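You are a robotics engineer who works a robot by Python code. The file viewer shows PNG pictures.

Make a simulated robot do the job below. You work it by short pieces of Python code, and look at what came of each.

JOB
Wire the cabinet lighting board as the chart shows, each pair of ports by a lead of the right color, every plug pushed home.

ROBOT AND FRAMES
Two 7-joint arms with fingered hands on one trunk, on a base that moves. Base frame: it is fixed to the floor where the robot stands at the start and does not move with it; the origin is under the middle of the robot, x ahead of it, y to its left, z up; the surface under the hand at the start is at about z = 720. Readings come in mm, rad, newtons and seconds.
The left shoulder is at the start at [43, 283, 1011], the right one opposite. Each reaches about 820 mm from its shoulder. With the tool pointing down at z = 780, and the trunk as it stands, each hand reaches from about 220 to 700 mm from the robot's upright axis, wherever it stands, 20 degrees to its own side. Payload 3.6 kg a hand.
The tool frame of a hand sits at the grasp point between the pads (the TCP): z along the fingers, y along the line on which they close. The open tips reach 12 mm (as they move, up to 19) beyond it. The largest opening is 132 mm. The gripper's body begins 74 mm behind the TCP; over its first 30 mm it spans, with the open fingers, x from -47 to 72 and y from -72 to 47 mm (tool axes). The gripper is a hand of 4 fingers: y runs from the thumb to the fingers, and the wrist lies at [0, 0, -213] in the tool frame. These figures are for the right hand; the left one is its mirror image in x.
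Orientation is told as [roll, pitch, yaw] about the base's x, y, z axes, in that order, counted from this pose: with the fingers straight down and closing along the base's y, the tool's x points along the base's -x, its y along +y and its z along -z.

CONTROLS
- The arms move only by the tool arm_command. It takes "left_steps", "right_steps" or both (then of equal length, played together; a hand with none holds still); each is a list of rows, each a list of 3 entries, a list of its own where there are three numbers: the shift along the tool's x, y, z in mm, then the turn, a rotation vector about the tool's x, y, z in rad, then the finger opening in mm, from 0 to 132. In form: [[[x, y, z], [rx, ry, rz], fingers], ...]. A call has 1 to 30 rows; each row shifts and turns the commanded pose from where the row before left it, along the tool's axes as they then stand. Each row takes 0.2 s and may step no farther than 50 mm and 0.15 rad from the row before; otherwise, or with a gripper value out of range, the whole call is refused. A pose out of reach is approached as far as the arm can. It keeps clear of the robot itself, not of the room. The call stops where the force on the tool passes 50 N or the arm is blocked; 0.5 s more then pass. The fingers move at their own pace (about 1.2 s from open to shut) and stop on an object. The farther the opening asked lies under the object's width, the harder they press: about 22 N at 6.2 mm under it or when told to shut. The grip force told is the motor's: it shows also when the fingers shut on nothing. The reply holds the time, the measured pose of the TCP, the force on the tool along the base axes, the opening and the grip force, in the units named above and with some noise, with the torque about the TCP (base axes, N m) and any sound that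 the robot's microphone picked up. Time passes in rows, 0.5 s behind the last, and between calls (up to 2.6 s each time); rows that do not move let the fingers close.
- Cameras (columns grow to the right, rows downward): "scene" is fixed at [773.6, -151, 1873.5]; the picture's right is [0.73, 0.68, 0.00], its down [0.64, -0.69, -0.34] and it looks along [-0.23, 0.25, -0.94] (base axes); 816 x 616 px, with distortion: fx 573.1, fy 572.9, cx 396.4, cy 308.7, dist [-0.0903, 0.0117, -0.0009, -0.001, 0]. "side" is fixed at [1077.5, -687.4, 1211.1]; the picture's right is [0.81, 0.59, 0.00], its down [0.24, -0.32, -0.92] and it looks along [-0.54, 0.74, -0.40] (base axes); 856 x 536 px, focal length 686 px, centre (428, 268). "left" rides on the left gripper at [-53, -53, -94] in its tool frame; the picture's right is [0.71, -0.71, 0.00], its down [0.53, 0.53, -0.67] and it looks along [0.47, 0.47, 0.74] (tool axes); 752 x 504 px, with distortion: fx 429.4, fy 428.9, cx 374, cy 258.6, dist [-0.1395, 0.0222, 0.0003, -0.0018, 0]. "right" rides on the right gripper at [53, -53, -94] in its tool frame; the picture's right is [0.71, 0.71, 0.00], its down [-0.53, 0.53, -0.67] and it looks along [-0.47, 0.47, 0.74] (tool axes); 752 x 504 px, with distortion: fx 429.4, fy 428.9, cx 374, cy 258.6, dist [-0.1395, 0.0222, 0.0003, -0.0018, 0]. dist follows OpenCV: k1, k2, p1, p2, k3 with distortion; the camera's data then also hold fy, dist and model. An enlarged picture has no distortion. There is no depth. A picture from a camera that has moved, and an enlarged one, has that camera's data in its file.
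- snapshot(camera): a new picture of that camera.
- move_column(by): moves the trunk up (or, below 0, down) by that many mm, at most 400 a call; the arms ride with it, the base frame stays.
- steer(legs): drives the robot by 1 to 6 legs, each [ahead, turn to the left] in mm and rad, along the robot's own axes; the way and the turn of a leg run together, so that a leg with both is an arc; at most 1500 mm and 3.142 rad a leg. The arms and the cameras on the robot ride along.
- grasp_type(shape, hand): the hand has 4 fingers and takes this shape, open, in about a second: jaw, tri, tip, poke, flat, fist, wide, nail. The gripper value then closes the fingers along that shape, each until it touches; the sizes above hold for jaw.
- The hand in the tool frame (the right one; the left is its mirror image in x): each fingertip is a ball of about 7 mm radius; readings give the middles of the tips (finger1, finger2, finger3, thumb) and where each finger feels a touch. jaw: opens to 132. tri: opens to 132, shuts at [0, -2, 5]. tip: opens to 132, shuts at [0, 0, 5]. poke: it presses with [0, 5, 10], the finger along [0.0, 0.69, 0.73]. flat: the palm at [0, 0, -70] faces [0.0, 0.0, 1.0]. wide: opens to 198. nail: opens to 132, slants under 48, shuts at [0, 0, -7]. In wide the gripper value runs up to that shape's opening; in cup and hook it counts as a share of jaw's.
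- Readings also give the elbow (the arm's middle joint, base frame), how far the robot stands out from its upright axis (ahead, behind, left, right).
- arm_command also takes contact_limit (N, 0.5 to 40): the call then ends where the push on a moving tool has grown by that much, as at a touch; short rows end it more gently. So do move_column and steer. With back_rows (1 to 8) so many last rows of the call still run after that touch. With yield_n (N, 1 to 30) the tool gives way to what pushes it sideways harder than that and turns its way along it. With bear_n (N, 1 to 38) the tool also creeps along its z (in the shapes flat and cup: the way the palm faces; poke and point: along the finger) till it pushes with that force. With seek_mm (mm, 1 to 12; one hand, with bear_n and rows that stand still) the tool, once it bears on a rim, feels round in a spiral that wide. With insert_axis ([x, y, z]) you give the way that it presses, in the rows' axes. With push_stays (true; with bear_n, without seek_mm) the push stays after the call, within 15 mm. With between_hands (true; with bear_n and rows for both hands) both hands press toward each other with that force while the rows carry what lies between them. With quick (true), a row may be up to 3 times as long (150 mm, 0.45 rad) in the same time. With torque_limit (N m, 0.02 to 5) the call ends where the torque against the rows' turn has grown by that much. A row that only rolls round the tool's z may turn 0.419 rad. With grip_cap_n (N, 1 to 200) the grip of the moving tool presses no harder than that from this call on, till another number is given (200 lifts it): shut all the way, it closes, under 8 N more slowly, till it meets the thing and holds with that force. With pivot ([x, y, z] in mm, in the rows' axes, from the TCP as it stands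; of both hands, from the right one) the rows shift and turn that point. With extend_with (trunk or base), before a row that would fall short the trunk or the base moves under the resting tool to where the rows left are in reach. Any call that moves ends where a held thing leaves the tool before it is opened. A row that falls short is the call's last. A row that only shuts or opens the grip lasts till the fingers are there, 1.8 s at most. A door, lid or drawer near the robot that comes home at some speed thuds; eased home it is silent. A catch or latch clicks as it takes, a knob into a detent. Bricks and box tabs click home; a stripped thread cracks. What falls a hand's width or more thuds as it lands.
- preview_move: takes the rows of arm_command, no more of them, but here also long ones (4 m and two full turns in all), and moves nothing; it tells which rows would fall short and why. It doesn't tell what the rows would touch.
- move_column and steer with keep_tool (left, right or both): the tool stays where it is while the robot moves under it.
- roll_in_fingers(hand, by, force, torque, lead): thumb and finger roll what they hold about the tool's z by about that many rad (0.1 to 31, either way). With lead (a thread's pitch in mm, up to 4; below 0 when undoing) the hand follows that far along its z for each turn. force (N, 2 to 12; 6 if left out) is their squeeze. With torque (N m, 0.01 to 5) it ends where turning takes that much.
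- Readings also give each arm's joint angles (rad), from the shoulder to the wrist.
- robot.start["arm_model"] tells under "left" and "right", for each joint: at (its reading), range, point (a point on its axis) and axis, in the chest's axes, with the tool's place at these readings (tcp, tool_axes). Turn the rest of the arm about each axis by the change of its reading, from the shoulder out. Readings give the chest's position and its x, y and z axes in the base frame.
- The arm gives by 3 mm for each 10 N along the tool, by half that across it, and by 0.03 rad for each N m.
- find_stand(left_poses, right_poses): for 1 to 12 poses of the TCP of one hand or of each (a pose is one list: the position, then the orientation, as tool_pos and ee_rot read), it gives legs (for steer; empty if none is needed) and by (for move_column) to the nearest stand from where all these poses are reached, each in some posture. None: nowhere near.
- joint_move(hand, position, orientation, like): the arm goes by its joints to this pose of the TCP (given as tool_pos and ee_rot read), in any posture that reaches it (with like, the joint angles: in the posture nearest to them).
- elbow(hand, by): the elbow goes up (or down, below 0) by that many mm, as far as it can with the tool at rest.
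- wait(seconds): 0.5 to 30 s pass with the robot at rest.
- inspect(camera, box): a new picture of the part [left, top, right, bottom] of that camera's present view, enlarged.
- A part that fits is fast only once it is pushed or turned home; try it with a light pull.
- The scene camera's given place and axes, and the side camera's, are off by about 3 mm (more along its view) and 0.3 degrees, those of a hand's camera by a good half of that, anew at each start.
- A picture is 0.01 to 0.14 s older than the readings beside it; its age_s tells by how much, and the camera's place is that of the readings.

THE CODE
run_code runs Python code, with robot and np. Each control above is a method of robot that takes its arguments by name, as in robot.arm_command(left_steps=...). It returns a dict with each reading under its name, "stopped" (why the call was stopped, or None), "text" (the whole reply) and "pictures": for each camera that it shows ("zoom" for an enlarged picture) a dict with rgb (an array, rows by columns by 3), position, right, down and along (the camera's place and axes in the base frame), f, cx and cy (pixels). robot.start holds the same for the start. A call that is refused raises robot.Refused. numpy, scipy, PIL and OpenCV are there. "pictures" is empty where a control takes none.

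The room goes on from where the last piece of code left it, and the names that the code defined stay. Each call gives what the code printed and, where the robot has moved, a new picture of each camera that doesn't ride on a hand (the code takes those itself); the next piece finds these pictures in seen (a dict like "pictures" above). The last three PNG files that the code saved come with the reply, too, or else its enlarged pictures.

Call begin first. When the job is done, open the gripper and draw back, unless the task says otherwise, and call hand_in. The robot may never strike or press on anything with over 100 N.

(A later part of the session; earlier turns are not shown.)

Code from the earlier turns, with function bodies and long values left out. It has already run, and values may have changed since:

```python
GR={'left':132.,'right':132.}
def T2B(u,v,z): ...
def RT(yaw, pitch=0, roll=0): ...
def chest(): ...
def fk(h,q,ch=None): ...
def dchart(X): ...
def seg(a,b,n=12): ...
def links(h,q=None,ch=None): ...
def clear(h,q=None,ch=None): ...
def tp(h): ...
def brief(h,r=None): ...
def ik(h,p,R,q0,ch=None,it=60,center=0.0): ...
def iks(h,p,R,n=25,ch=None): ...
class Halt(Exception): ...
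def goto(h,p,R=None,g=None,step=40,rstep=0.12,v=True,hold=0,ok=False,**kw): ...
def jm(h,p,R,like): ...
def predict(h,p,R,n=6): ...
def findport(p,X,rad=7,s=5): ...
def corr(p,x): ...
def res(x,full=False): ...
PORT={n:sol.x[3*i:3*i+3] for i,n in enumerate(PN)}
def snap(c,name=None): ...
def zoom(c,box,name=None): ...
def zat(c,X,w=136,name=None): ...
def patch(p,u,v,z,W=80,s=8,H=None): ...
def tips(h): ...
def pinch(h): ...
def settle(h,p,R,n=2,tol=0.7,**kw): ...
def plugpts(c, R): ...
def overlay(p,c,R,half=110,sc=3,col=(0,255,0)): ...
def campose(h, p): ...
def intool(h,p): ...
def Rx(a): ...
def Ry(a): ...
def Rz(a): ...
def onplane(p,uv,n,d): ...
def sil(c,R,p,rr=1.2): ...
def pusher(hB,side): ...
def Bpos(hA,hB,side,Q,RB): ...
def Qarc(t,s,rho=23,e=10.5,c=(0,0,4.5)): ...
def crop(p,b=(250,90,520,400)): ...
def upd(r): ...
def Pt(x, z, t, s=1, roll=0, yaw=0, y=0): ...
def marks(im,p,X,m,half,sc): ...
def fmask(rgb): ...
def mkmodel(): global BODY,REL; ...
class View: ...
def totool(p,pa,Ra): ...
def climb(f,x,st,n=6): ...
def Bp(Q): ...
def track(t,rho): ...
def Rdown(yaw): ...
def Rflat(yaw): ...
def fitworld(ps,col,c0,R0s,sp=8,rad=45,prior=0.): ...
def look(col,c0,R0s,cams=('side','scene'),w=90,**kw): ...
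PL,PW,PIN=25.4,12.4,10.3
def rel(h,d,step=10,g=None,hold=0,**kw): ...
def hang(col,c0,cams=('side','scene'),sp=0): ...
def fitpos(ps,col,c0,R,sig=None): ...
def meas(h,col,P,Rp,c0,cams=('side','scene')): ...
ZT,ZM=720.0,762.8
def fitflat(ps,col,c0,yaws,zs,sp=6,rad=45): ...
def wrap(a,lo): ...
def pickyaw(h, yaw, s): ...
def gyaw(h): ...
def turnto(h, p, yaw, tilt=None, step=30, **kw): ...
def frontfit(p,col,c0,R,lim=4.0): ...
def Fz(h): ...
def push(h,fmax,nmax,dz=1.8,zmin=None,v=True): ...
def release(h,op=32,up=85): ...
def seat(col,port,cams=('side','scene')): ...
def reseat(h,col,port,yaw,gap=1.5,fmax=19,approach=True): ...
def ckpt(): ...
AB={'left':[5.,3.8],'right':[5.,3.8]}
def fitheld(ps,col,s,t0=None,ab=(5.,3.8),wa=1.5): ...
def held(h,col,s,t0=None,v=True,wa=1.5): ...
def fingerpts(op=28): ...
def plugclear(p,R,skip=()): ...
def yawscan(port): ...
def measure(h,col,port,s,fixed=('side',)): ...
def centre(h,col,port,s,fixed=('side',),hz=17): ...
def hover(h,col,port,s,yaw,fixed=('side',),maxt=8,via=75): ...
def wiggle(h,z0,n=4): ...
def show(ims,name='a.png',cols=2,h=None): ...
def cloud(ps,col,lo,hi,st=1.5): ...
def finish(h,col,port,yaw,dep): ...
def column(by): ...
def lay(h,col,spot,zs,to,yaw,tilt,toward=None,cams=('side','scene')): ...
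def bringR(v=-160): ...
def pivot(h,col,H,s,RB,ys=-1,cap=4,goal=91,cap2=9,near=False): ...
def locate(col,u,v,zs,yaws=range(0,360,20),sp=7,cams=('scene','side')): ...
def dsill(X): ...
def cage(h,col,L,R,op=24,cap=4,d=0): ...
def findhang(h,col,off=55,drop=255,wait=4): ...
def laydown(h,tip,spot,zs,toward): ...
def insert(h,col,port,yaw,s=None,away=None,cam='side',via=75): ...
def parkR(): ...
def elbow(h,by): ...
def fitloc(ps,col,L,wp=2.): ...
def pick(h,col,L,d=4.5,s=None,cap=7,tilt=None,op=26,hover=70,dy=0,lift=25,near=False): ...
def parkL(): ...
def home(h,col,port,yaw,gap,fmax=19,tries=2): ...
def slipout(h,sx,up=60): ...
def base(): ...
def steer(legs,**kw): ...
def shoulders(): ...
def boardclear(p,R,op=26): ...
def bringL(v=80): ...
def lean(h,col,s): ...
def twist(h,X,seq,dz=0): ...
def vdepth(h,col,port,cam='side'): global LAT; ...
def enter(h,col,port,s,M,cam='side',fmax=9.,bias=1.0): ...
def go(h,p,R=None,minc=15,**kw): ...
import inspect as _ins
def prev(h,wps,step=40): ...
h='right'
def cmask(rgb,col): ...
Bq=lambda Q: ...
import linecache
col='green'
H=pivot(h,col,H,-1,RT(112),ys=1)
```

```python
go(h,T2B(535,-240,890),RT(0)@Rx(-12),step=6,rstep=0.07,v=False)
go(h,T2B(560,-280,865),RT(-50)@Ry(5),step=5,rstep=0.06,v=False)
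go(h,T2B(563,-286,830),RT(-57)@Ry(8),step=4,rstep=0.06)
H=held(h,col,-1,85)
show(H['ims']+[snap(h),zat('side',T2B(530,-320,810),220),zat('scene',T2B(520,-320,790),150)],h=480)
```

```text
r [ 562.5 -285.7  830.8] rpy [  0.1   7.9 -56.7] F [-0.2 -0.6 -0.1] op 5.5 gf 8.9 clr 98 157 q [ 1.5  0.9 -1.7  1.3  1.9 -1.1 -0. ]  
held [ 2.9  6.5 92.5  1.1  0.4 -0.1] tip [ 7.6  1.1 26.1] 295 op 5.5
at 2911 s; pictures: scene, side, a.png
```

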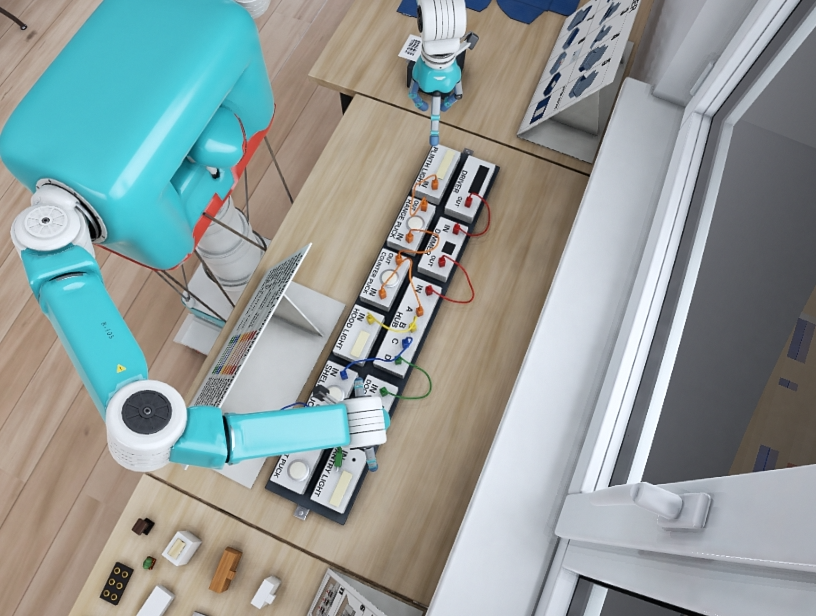

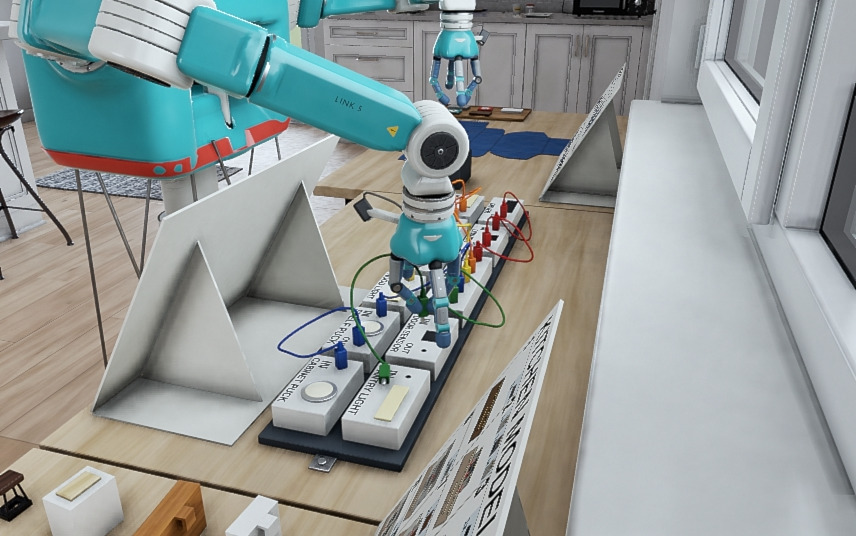

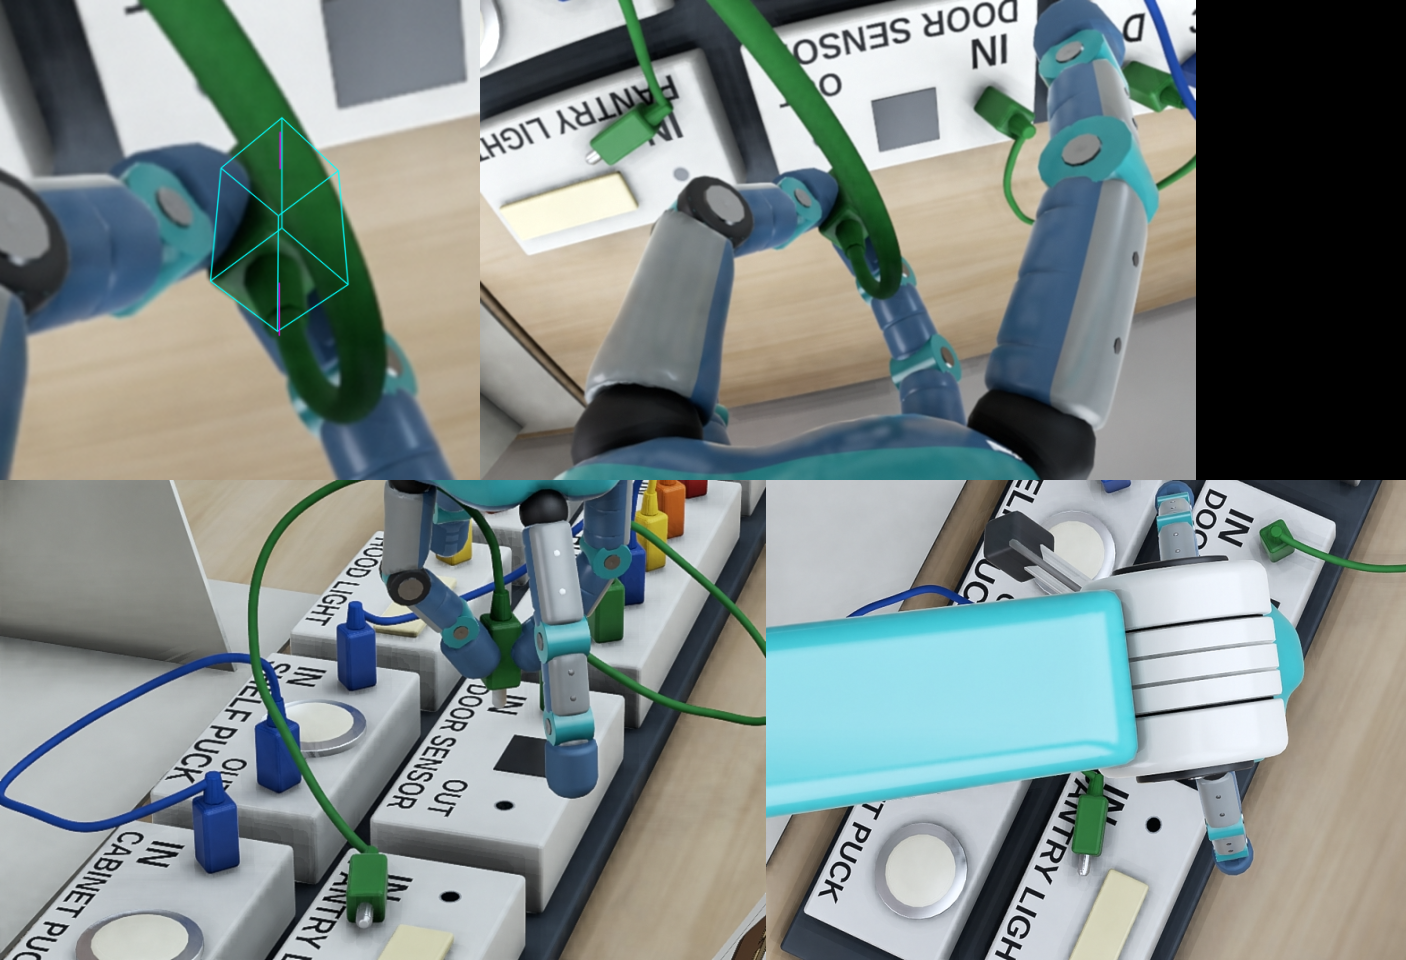

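```python
go(h,T2B(563,-287,808),RT(-57)@Ry(6),step=4,rstep=0.06,hold=2,contact_limit=3)
H=held(h,col,-1,85)
show(H['ims']+[snap(h),zat('side',T2B(530,-320,810),220),zat('side',PORT['DOOR_OUT']+[0,0,25],70)],h=480)
```

```text
r [ 563.7 -287.4  806.8] rpy [  0.1   5.9 -57.2] F [-0.2 -0.3  0.1] op 5.5 gf 9.2 clr 84 157 q [ 1.4  0.9 -1.7  1.3  1.9 -1.1 -0. ]  
held [ 3.4  3.7 78.6  0.5  1.1  1.1] tip [-1.5  0.4 27.1] 214 op 5.5
at 2912 s; pictures: scene, side, a.png
```

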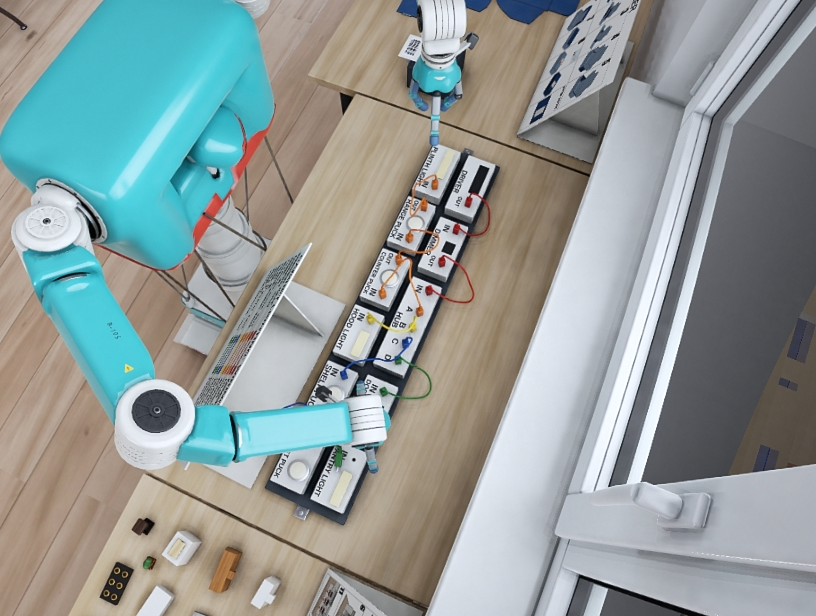

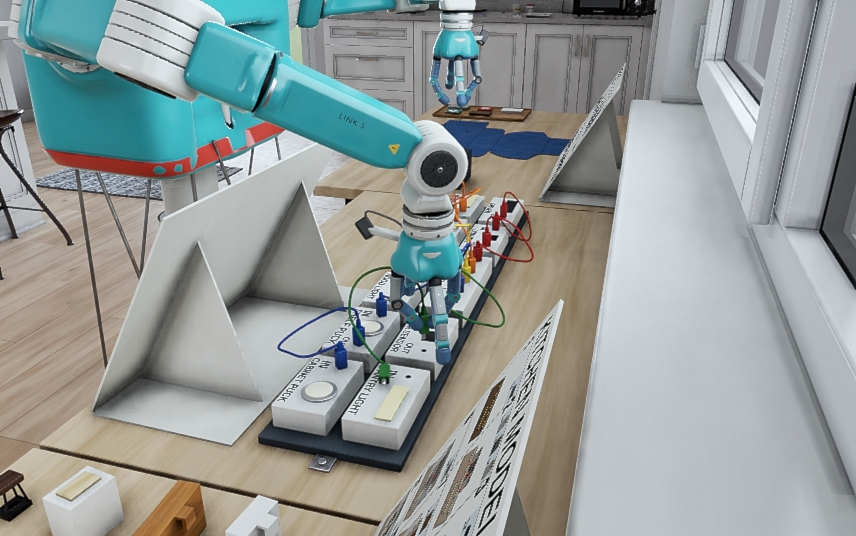

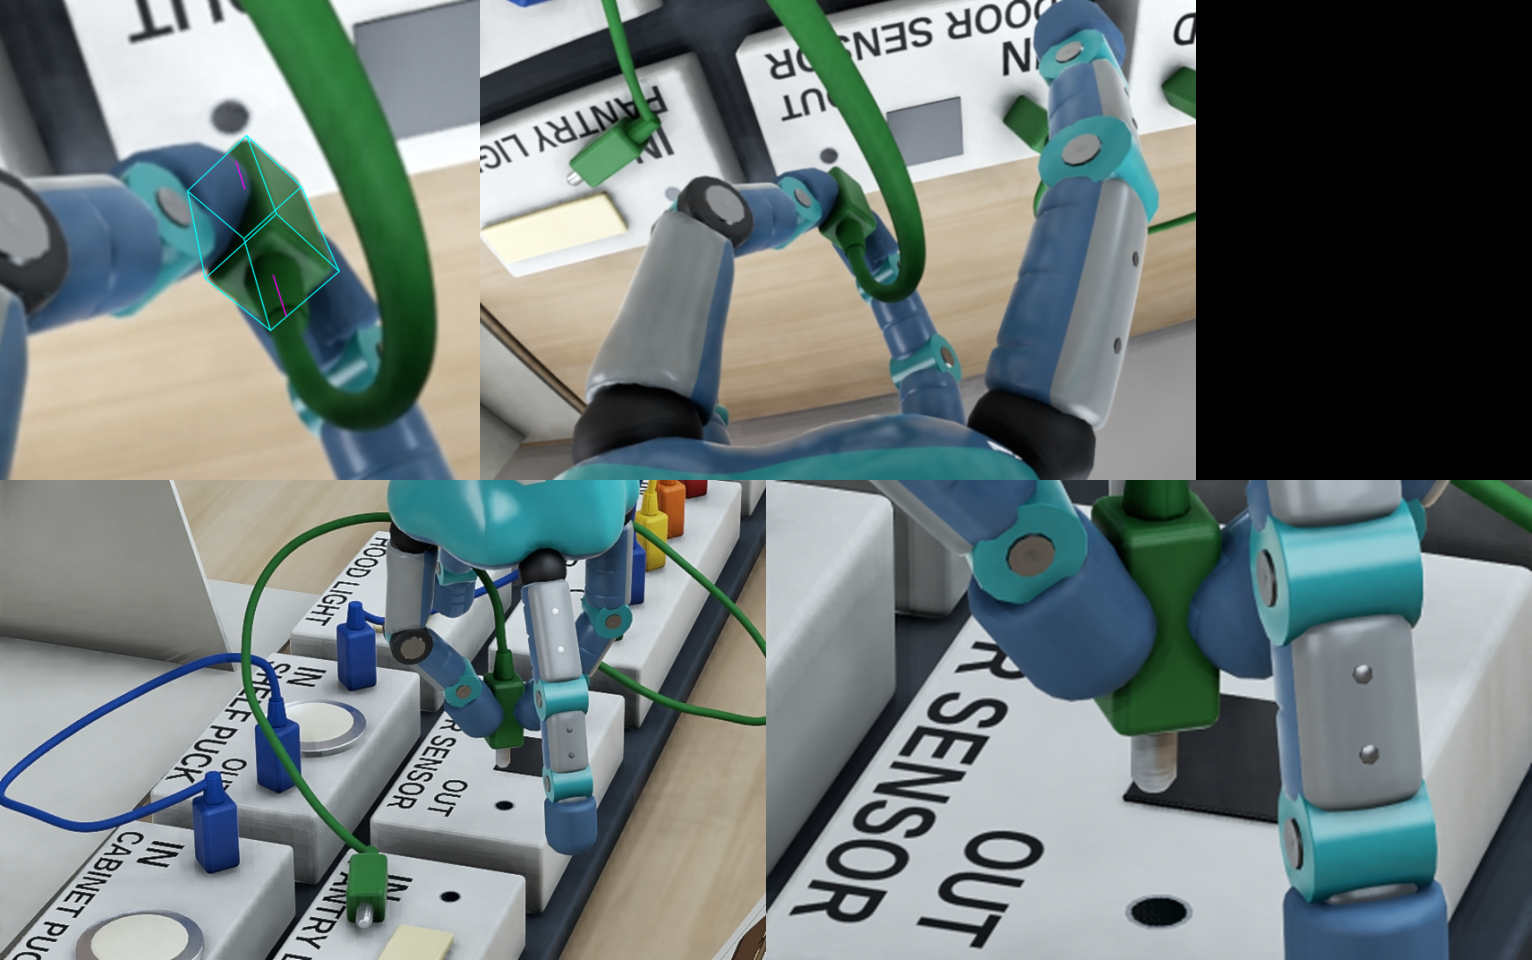

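```python
AB[h]=[3.6,3.7]
M=hover(h,col,'DOOR_OUT',-1,-57,via=18,maxt=10);brief(h)
show(M['ims']+[zat('side',T2B(530,-320,800),200),snap(h)],cols=2,h=500)
```

```text
e [ 10.1 -13.   17.5] | pose [  9.4 -13.6  19.2] hand -0.9 side [ 0.8 -1.8] 0.93 0.00 | [ 2.6  3.8 77.8] ax [ 12. -18.]
  e [ 1.1 -3.4 17.1] | pose [ 1.  -3.2 18.6] side [-0.1 -1.8] 0.93 0.00 | [ 3.   3.7 77.7] ax [ 12. -18.]
  e [ 0.4 -0.7 17.4] | pose [-1.  -0.9 18.8] side [ 1.6 -1.8] 0.93 0.00 | [ 3.   3.8 77.7] ax [ 12. -18.]
  e [-0.1 -0.2 17.5] | pose [-0.8 -0.1 18.8] side [ 0.7 -1.6] 0.93 0.00 | [ 3.2  3.7 77.7] ax [ 12. -18.]
r [ 558.2 -280.3  808.1] rpy [  0.4  -9.8 -57.3] F [-0.5  0.2  0.6] op 5.9 gf 8.8 clr 90 179 q [ 1.6  0.9 -1.9  1.5  1.6 -1.   0.4]
at 2916 s; pictures: scene, side, a.png
```

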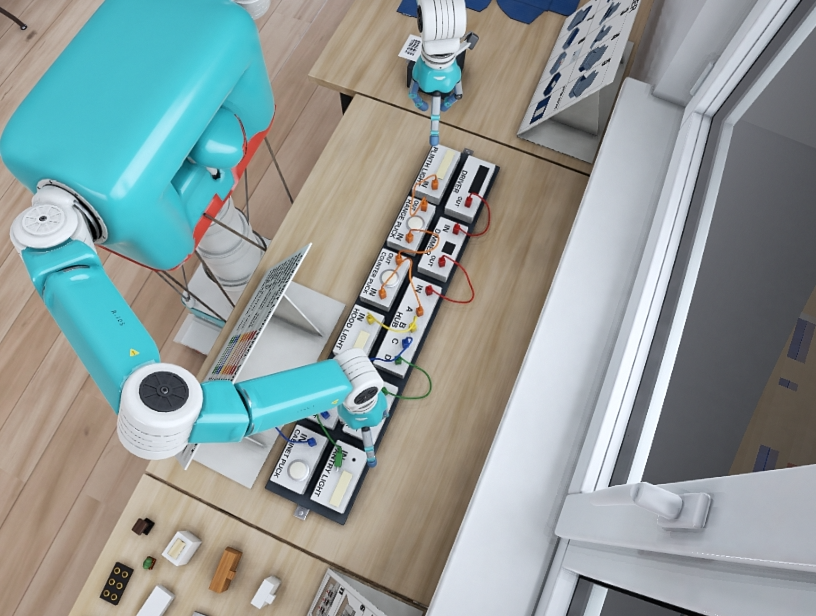

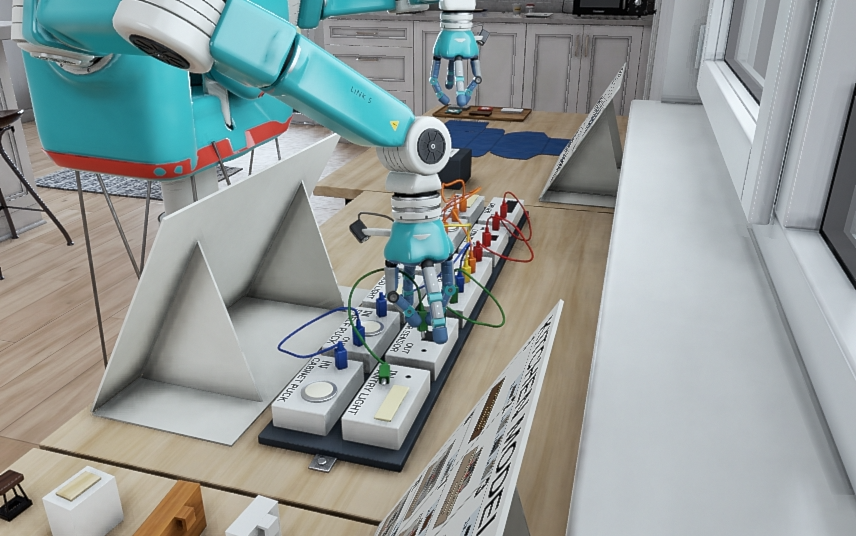

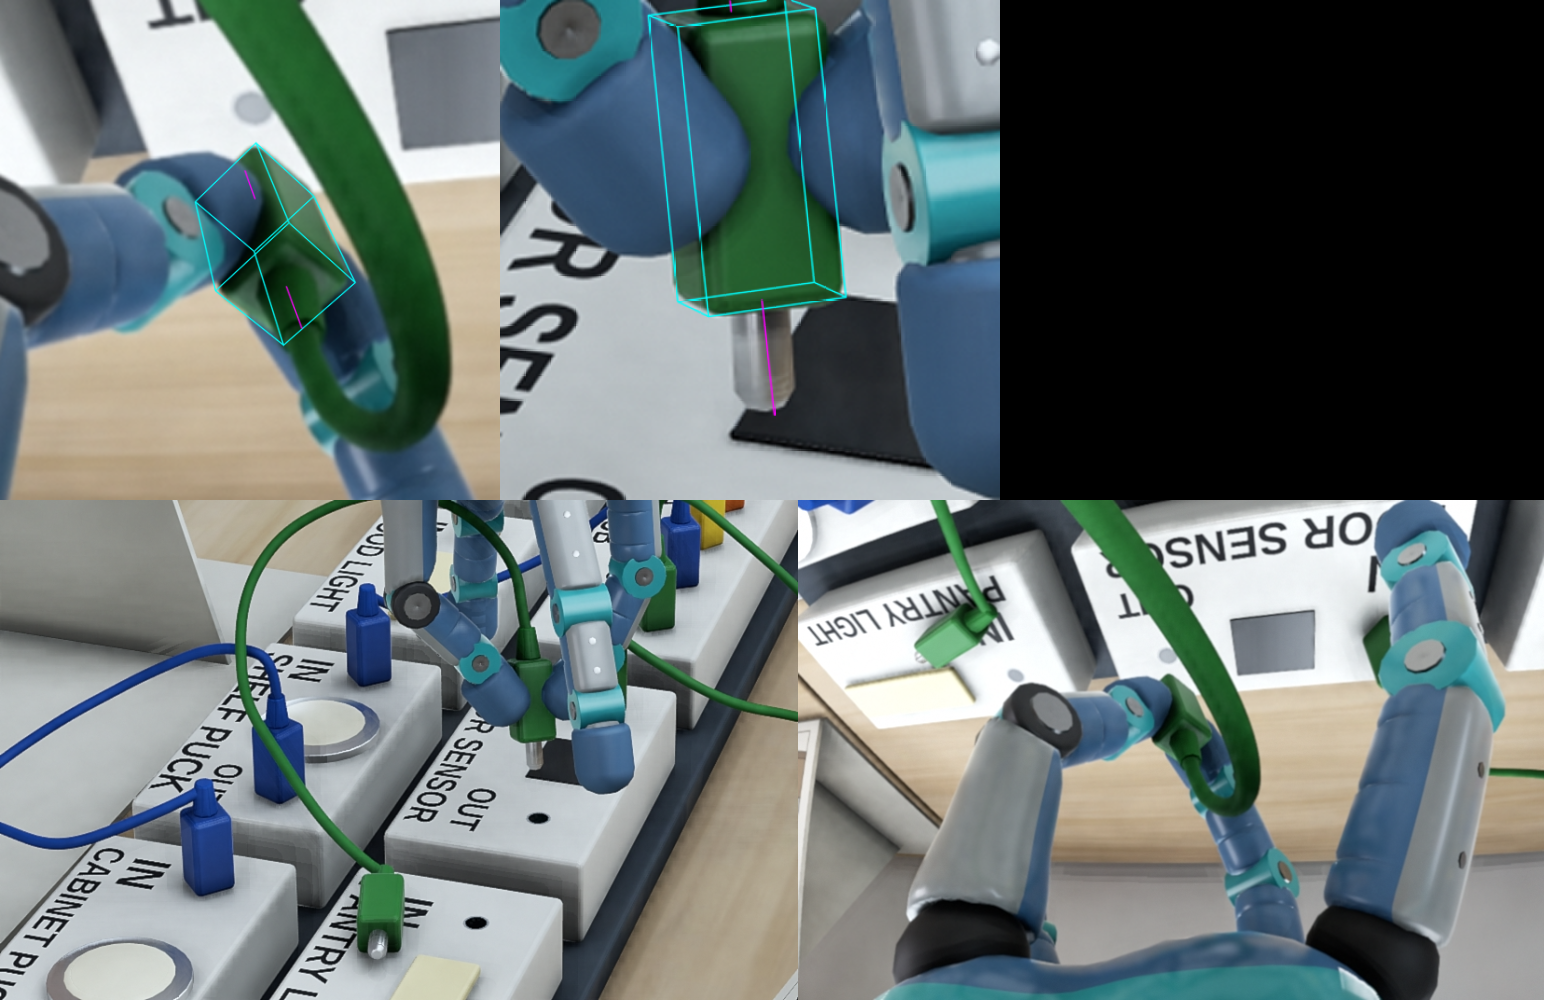

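```python
src=_ins.getsource(fitheld).replace("ts=np.arange(-10,125,8) if t0 is None else t0+np.array([-16,-8,0,8,16])","ts=np.arange(-10,125,8) if t0 is None else (t0+np.array([-16,-8,0,8,16]) if T0 is None else T0+np.array([-3,0,3]))")
linecache.cache['fh2']=(len(src),None,src.splitlines(True),'fh2');exec(compile(src,'fh2','exec'),globals())
T0=78;AB[h]=[3.3,3.7]
Rh=RT(-57)@Ry(10);tipT=np.array([-1.7,0,27.3])
go(h,PORT['DOOR_OUT']+[0,0,18]-Rh@tipT,Rh,step=4,rstep=0.05,hold=2)
M=centre(h,col,'DOOR_OUT',-1);brief(h)
show(M['ims']+[zat('side',T2B(530,-320,800),200),snap(h)],cols=2,h=500)
```

```text
r [ 564.8 -288.   807.2] rpy [ -0.5   9.7 -57.1] F [-0.1 -0.2  0.2] op 5.9 gf 8.8 clr 82 150 q [ 1.4  0.9 -1.7  1.2  1.9 -1.1 -0.1]  
  e [ 0.1  0.6 16.1] | pose [ 0.3 -0.1 17.6] hand -0.9 side [-0.  -1.4] 0.71 0.00 | [ 2.9  3.8 78.1] ax [ 1. -2.]
r [ 564.8 -288.   807.2] rpy [ -0.5   9.7 -57.1] F [-0.1 -0.2  0.2] op 5.9 gf 8.8 clr 82 150 q [ 1.4  0.9 -1.7  1.2  1.9 -1.1 -0.1]
at 2918 s; pictures: scene, side, a.png
```

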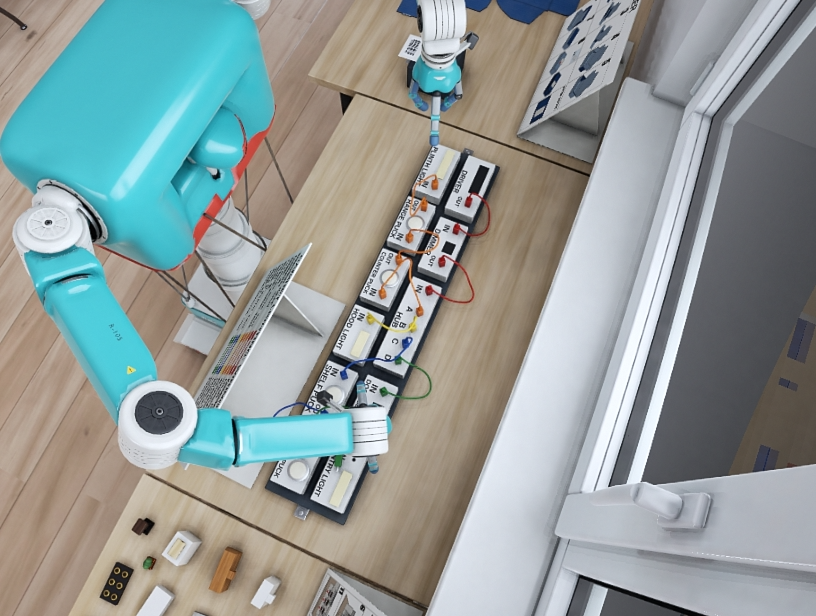

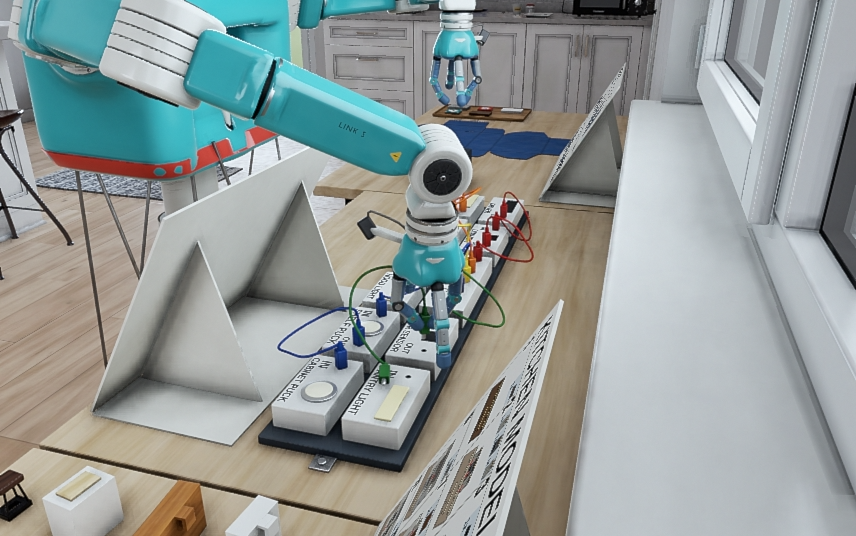

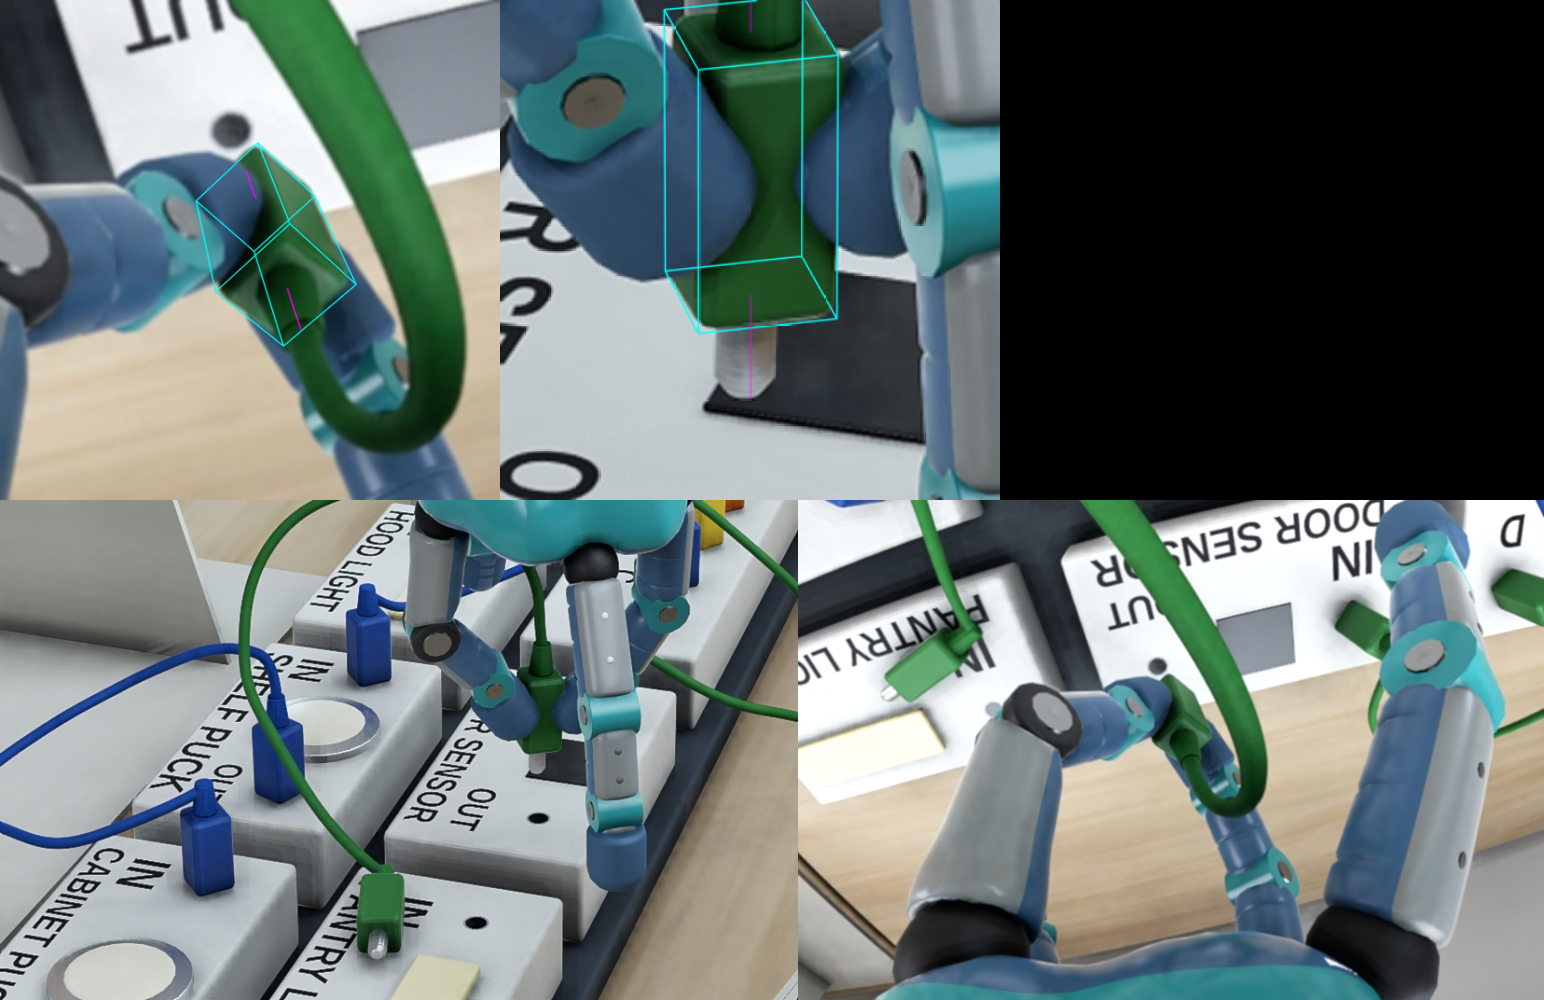

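```python
T0=79
dep,ims=enter(h,col,'DOOR_OUT',-1,M,zlow=17);brief(h)
show(ims[-2:]+[zat('side',T2B(530,-320,800),200),snap(h)],cols=2,h=500)
```

```text
['F3.4 d2.4 lean-4.9 lat0.5', 'F4.3 d3.2 lean-2.9 lat0.5', 'F5.0 d3.7 lean-3.0 lat0.7', 'F6.5 d5.2 lean22.9 lat0.8']
r [ 566.5 -289.5  786.4] rpy [ -0.1   9.8 -57.1] F [1.9 1.7 6.5] op 5.9 gf 17.0 clr 69 146 q [ 1.4  0.9 -1.7  1.2  1.9 -1.1 -0.1]
at 2928 s; pictures: scene, side, a.png
```

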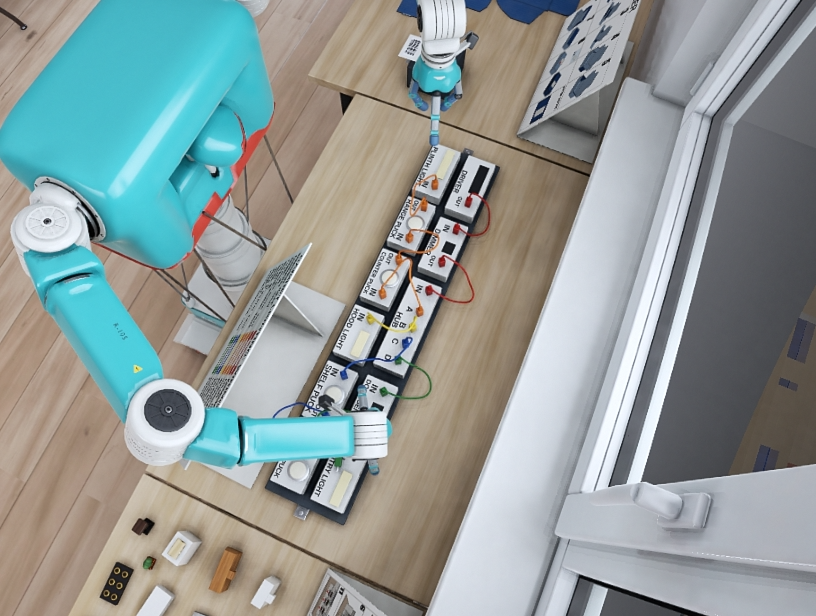

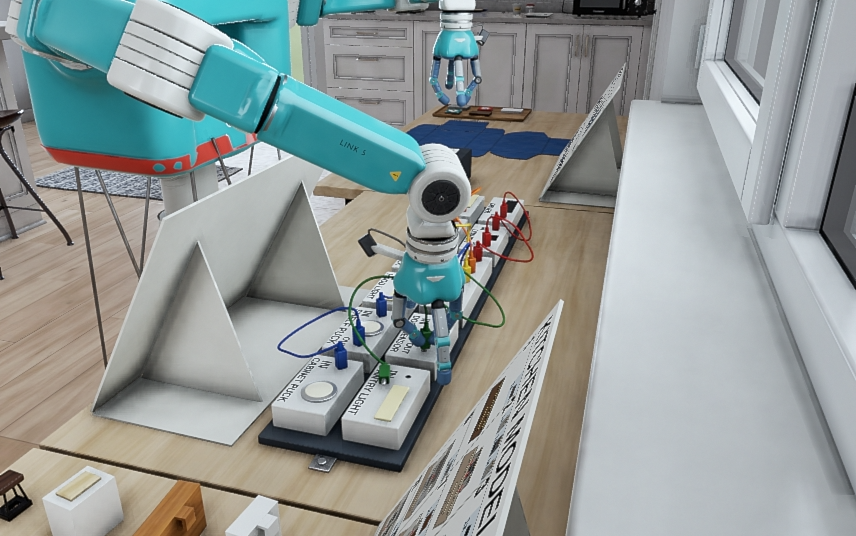

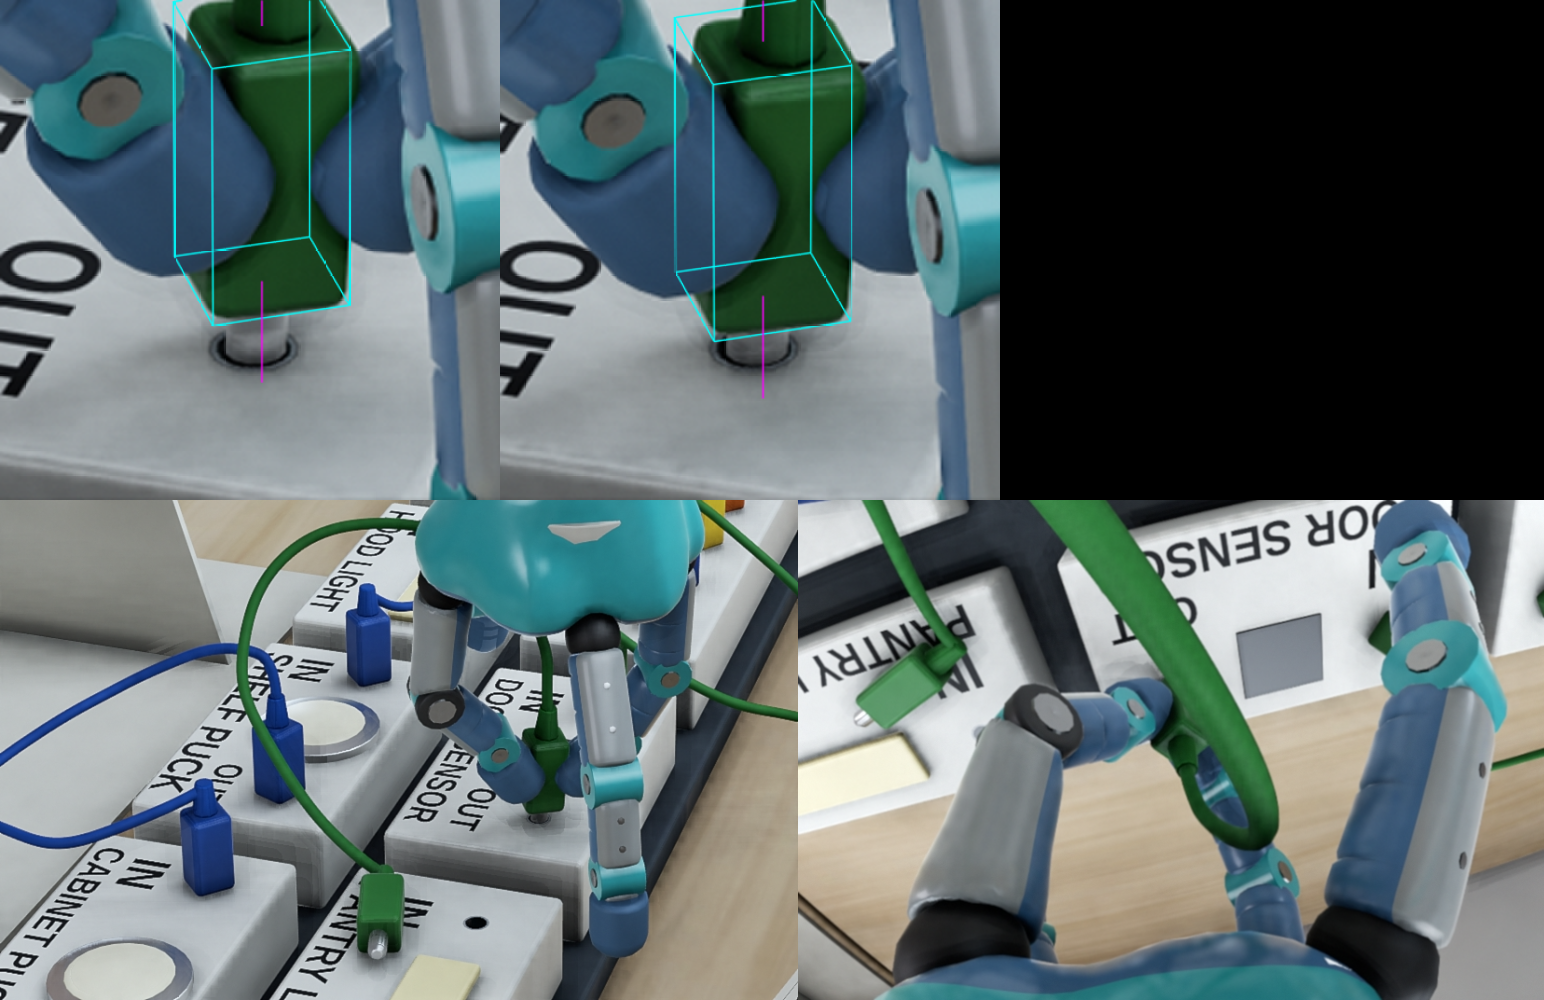

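```python
T0=None
release(h,op=24,up=3); home(h,col,'DOOR_OUT',-58,max(0,PIN-dep))
a=[zat('side',T2B(530,-310,800),200),snap(h)]
r=rel(h,[0,0,45],step=4,contact_limit=2.5);brief(h)
show(a+[zat('side',T2B(530,-310,810),200),snap(h)],cols=2,h=500)
```

```text
regrip [ 1.5  1.  28. ] [-0.1 -0.1  4.8] [0.  0.4 0.3]
  push 27.7/1.6 27.6/3.7 25.6/7.2 24.9/9.2 25.9/10.4 22.6/8.6 21.1/10.2 20.6/13.2 20.3/14.7 19.8/17.9 18.4/20.7 F [-3.5 -1.6 20.7] T [-0.05, 0.03, -0.01]
r [ 562.4 -284.9  829.5] rpy [  0.1   0.5 -57.5] F [-0.6  0.3 -0.7] op 24.7 gf 0.0 clr 97 168 q [ 1.5  0.9 -1.7  1.4  1.7 -1.1  0.1]
at 2954 s; pictures: scene, side, a.png
```

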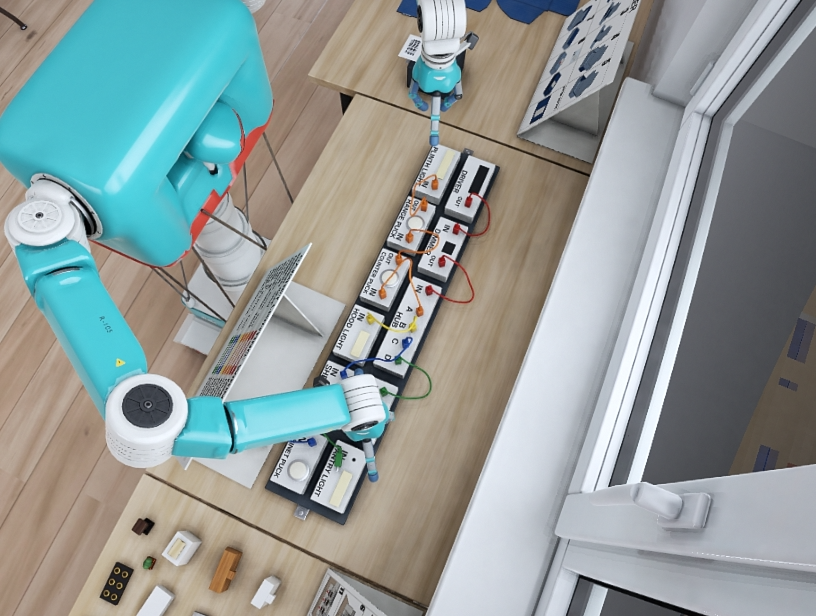

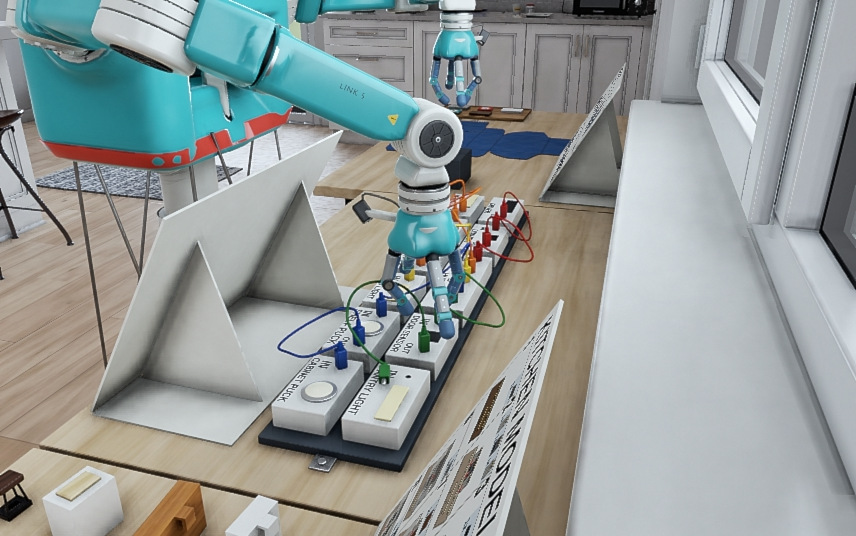

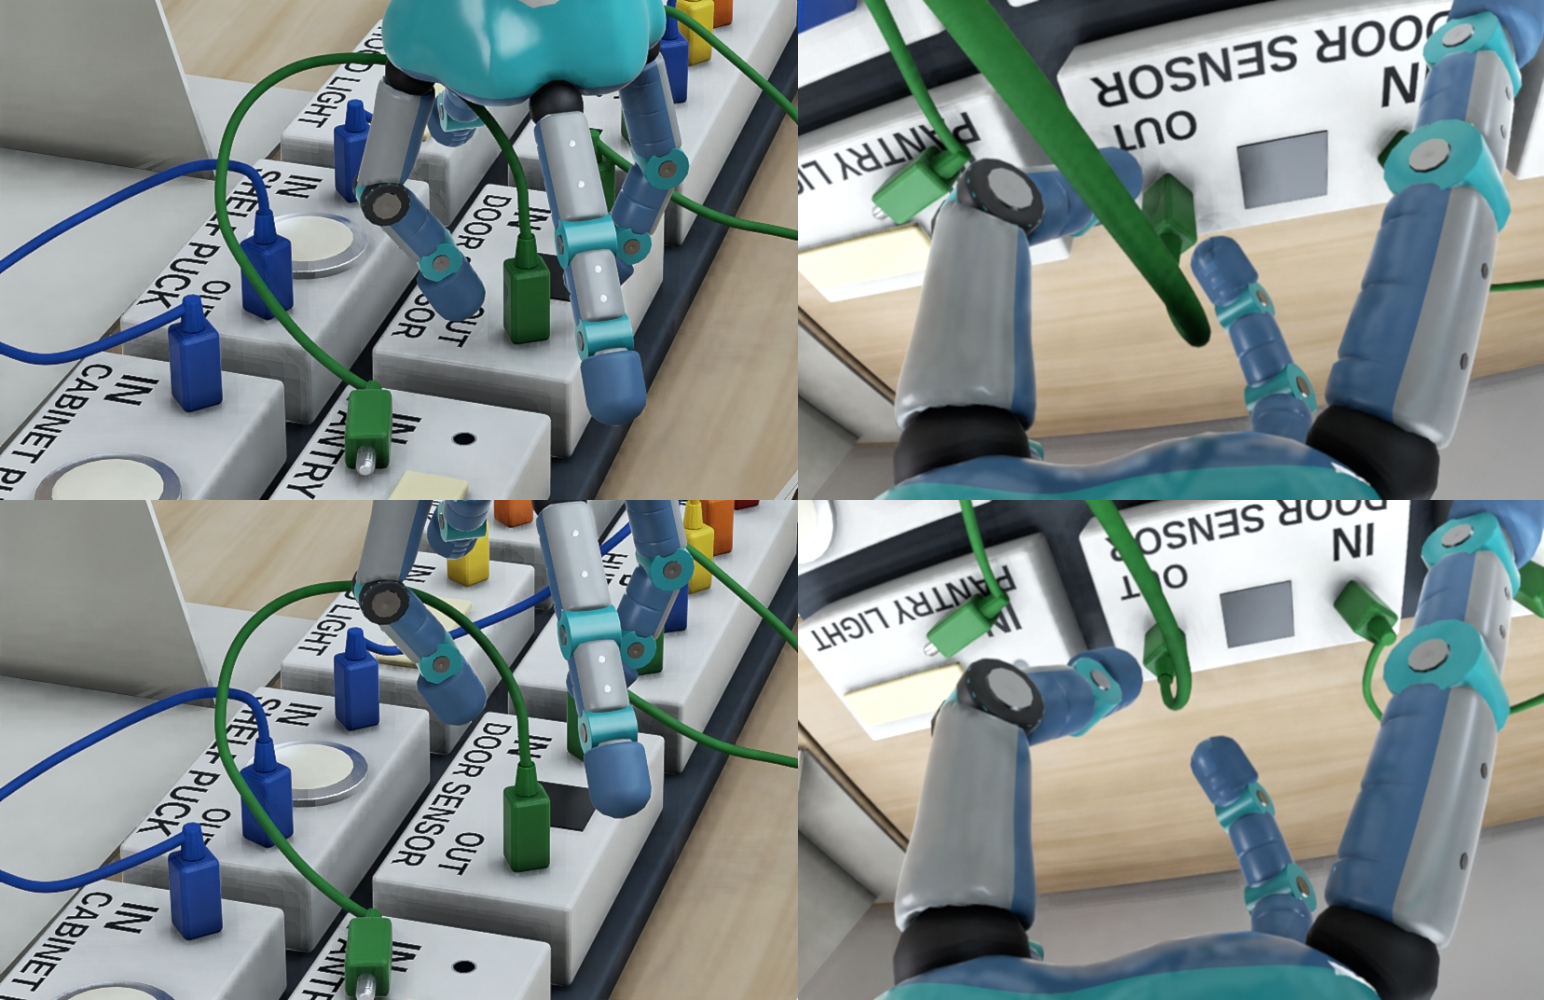

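```python
r=rel(h,T2B(5,0,70),step=5,contact_limit=2.5);assert not r['stopped']
go(h,T2B(540,-220,1000),RT(-60),v=False);go(h,T2B(470,-150,1100),RT(-60))
x,im=seat(col,'DOOR_OUT')
L=locate(col,534,-357,ZM,yaws=[-100,-90,-80,-70,-60],sp=3)
ps=[zat('side',T2B(520,-330,810),220),zat('scene',T2B(520,-330,800),150)]
g=cloud(ps,col,(420,-420,778),(580,-260,900),1.5)
for u in range(450,580,10):
    k=g[(g[:,0]>=u)&(g[:,0]<u+10)]
    if len(k):
        lo=k[k[:,2]<np.median(k[:,2])];hi=k[k[:,2]>=np.median(k[:,2])];print(u,k[:,1:].min(0),k[:,1:].max(0),np.round(lo.mean(0)),np.round(hi.mean(0)))
show(im[:1]+L['ims']+ps,cols=3,h=480)
```

```text
r [ 469.4 -149.1 1100.5] rpy [ -0.1  -0.1 -60.2] F [-0.3 -0.2  0.2] op 24.7 gf 0.1 clr 135 312 q [ 2.   1.  -1.5  1.7  2.1 -1.6  0.6]  
DOOR_OUT green gap 0.1 yaw 32 score 623
flat [ 536.7 -360.9  769. ] yaw -73.0 702
  clear [(-20, 0), (-10, 4), (0, 10), (10, 5), (20, -10)]
460 [-313.5  778. ] [-283.5  832. ] [ 465. -296.  793.] [ 468. -303.  815.]
470 [-324.  793.] [-288.  844.] [ 474. -315.  813.] [ 475. -306.  835.]
480 [-330.   785.5] [-282.   857.5] [ 484. -323.  803.] [ 484. -309.  848.]
490 [-334.5  778. ] [-279.  868.] [ 495. -328.  790.] [ 495. -310.  856.]
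500 [-339.  778.] [-276.  874.] [ 504. -327.  790.] [ 505. -311.  861.]
510 [-342.  778.] [-274.5  880. ] [ 514. -304.  817.] [ 514. -317.  867.]
520 [-358.5  778. ] [-273.   884.5] [ 527. -298.  827.] [ 525. -325.  872.]
530 [-375.  778.] [-273.  886.] [ 535. -362.  780.] [ 535. -343.  815.]
540 [-375.  778.] [-274.5  898. ] [ 543. -367.  783.] [ 545. -335.  859.]
550 [-378.  778.] [-274.5  899.5] [ 558. -283.  791.] [ 554. -336.  869.]
560 [-375.  778.] [-276.   896.5] [ 564. -286.  785.] [ 564. -291.  810.]
570 [-292.5  778. ] [-283.5  796. ] [ 571. -288.  781.] [ 571. -289.  789.]
at 2960 s; pictures: scene, side, a.png
```

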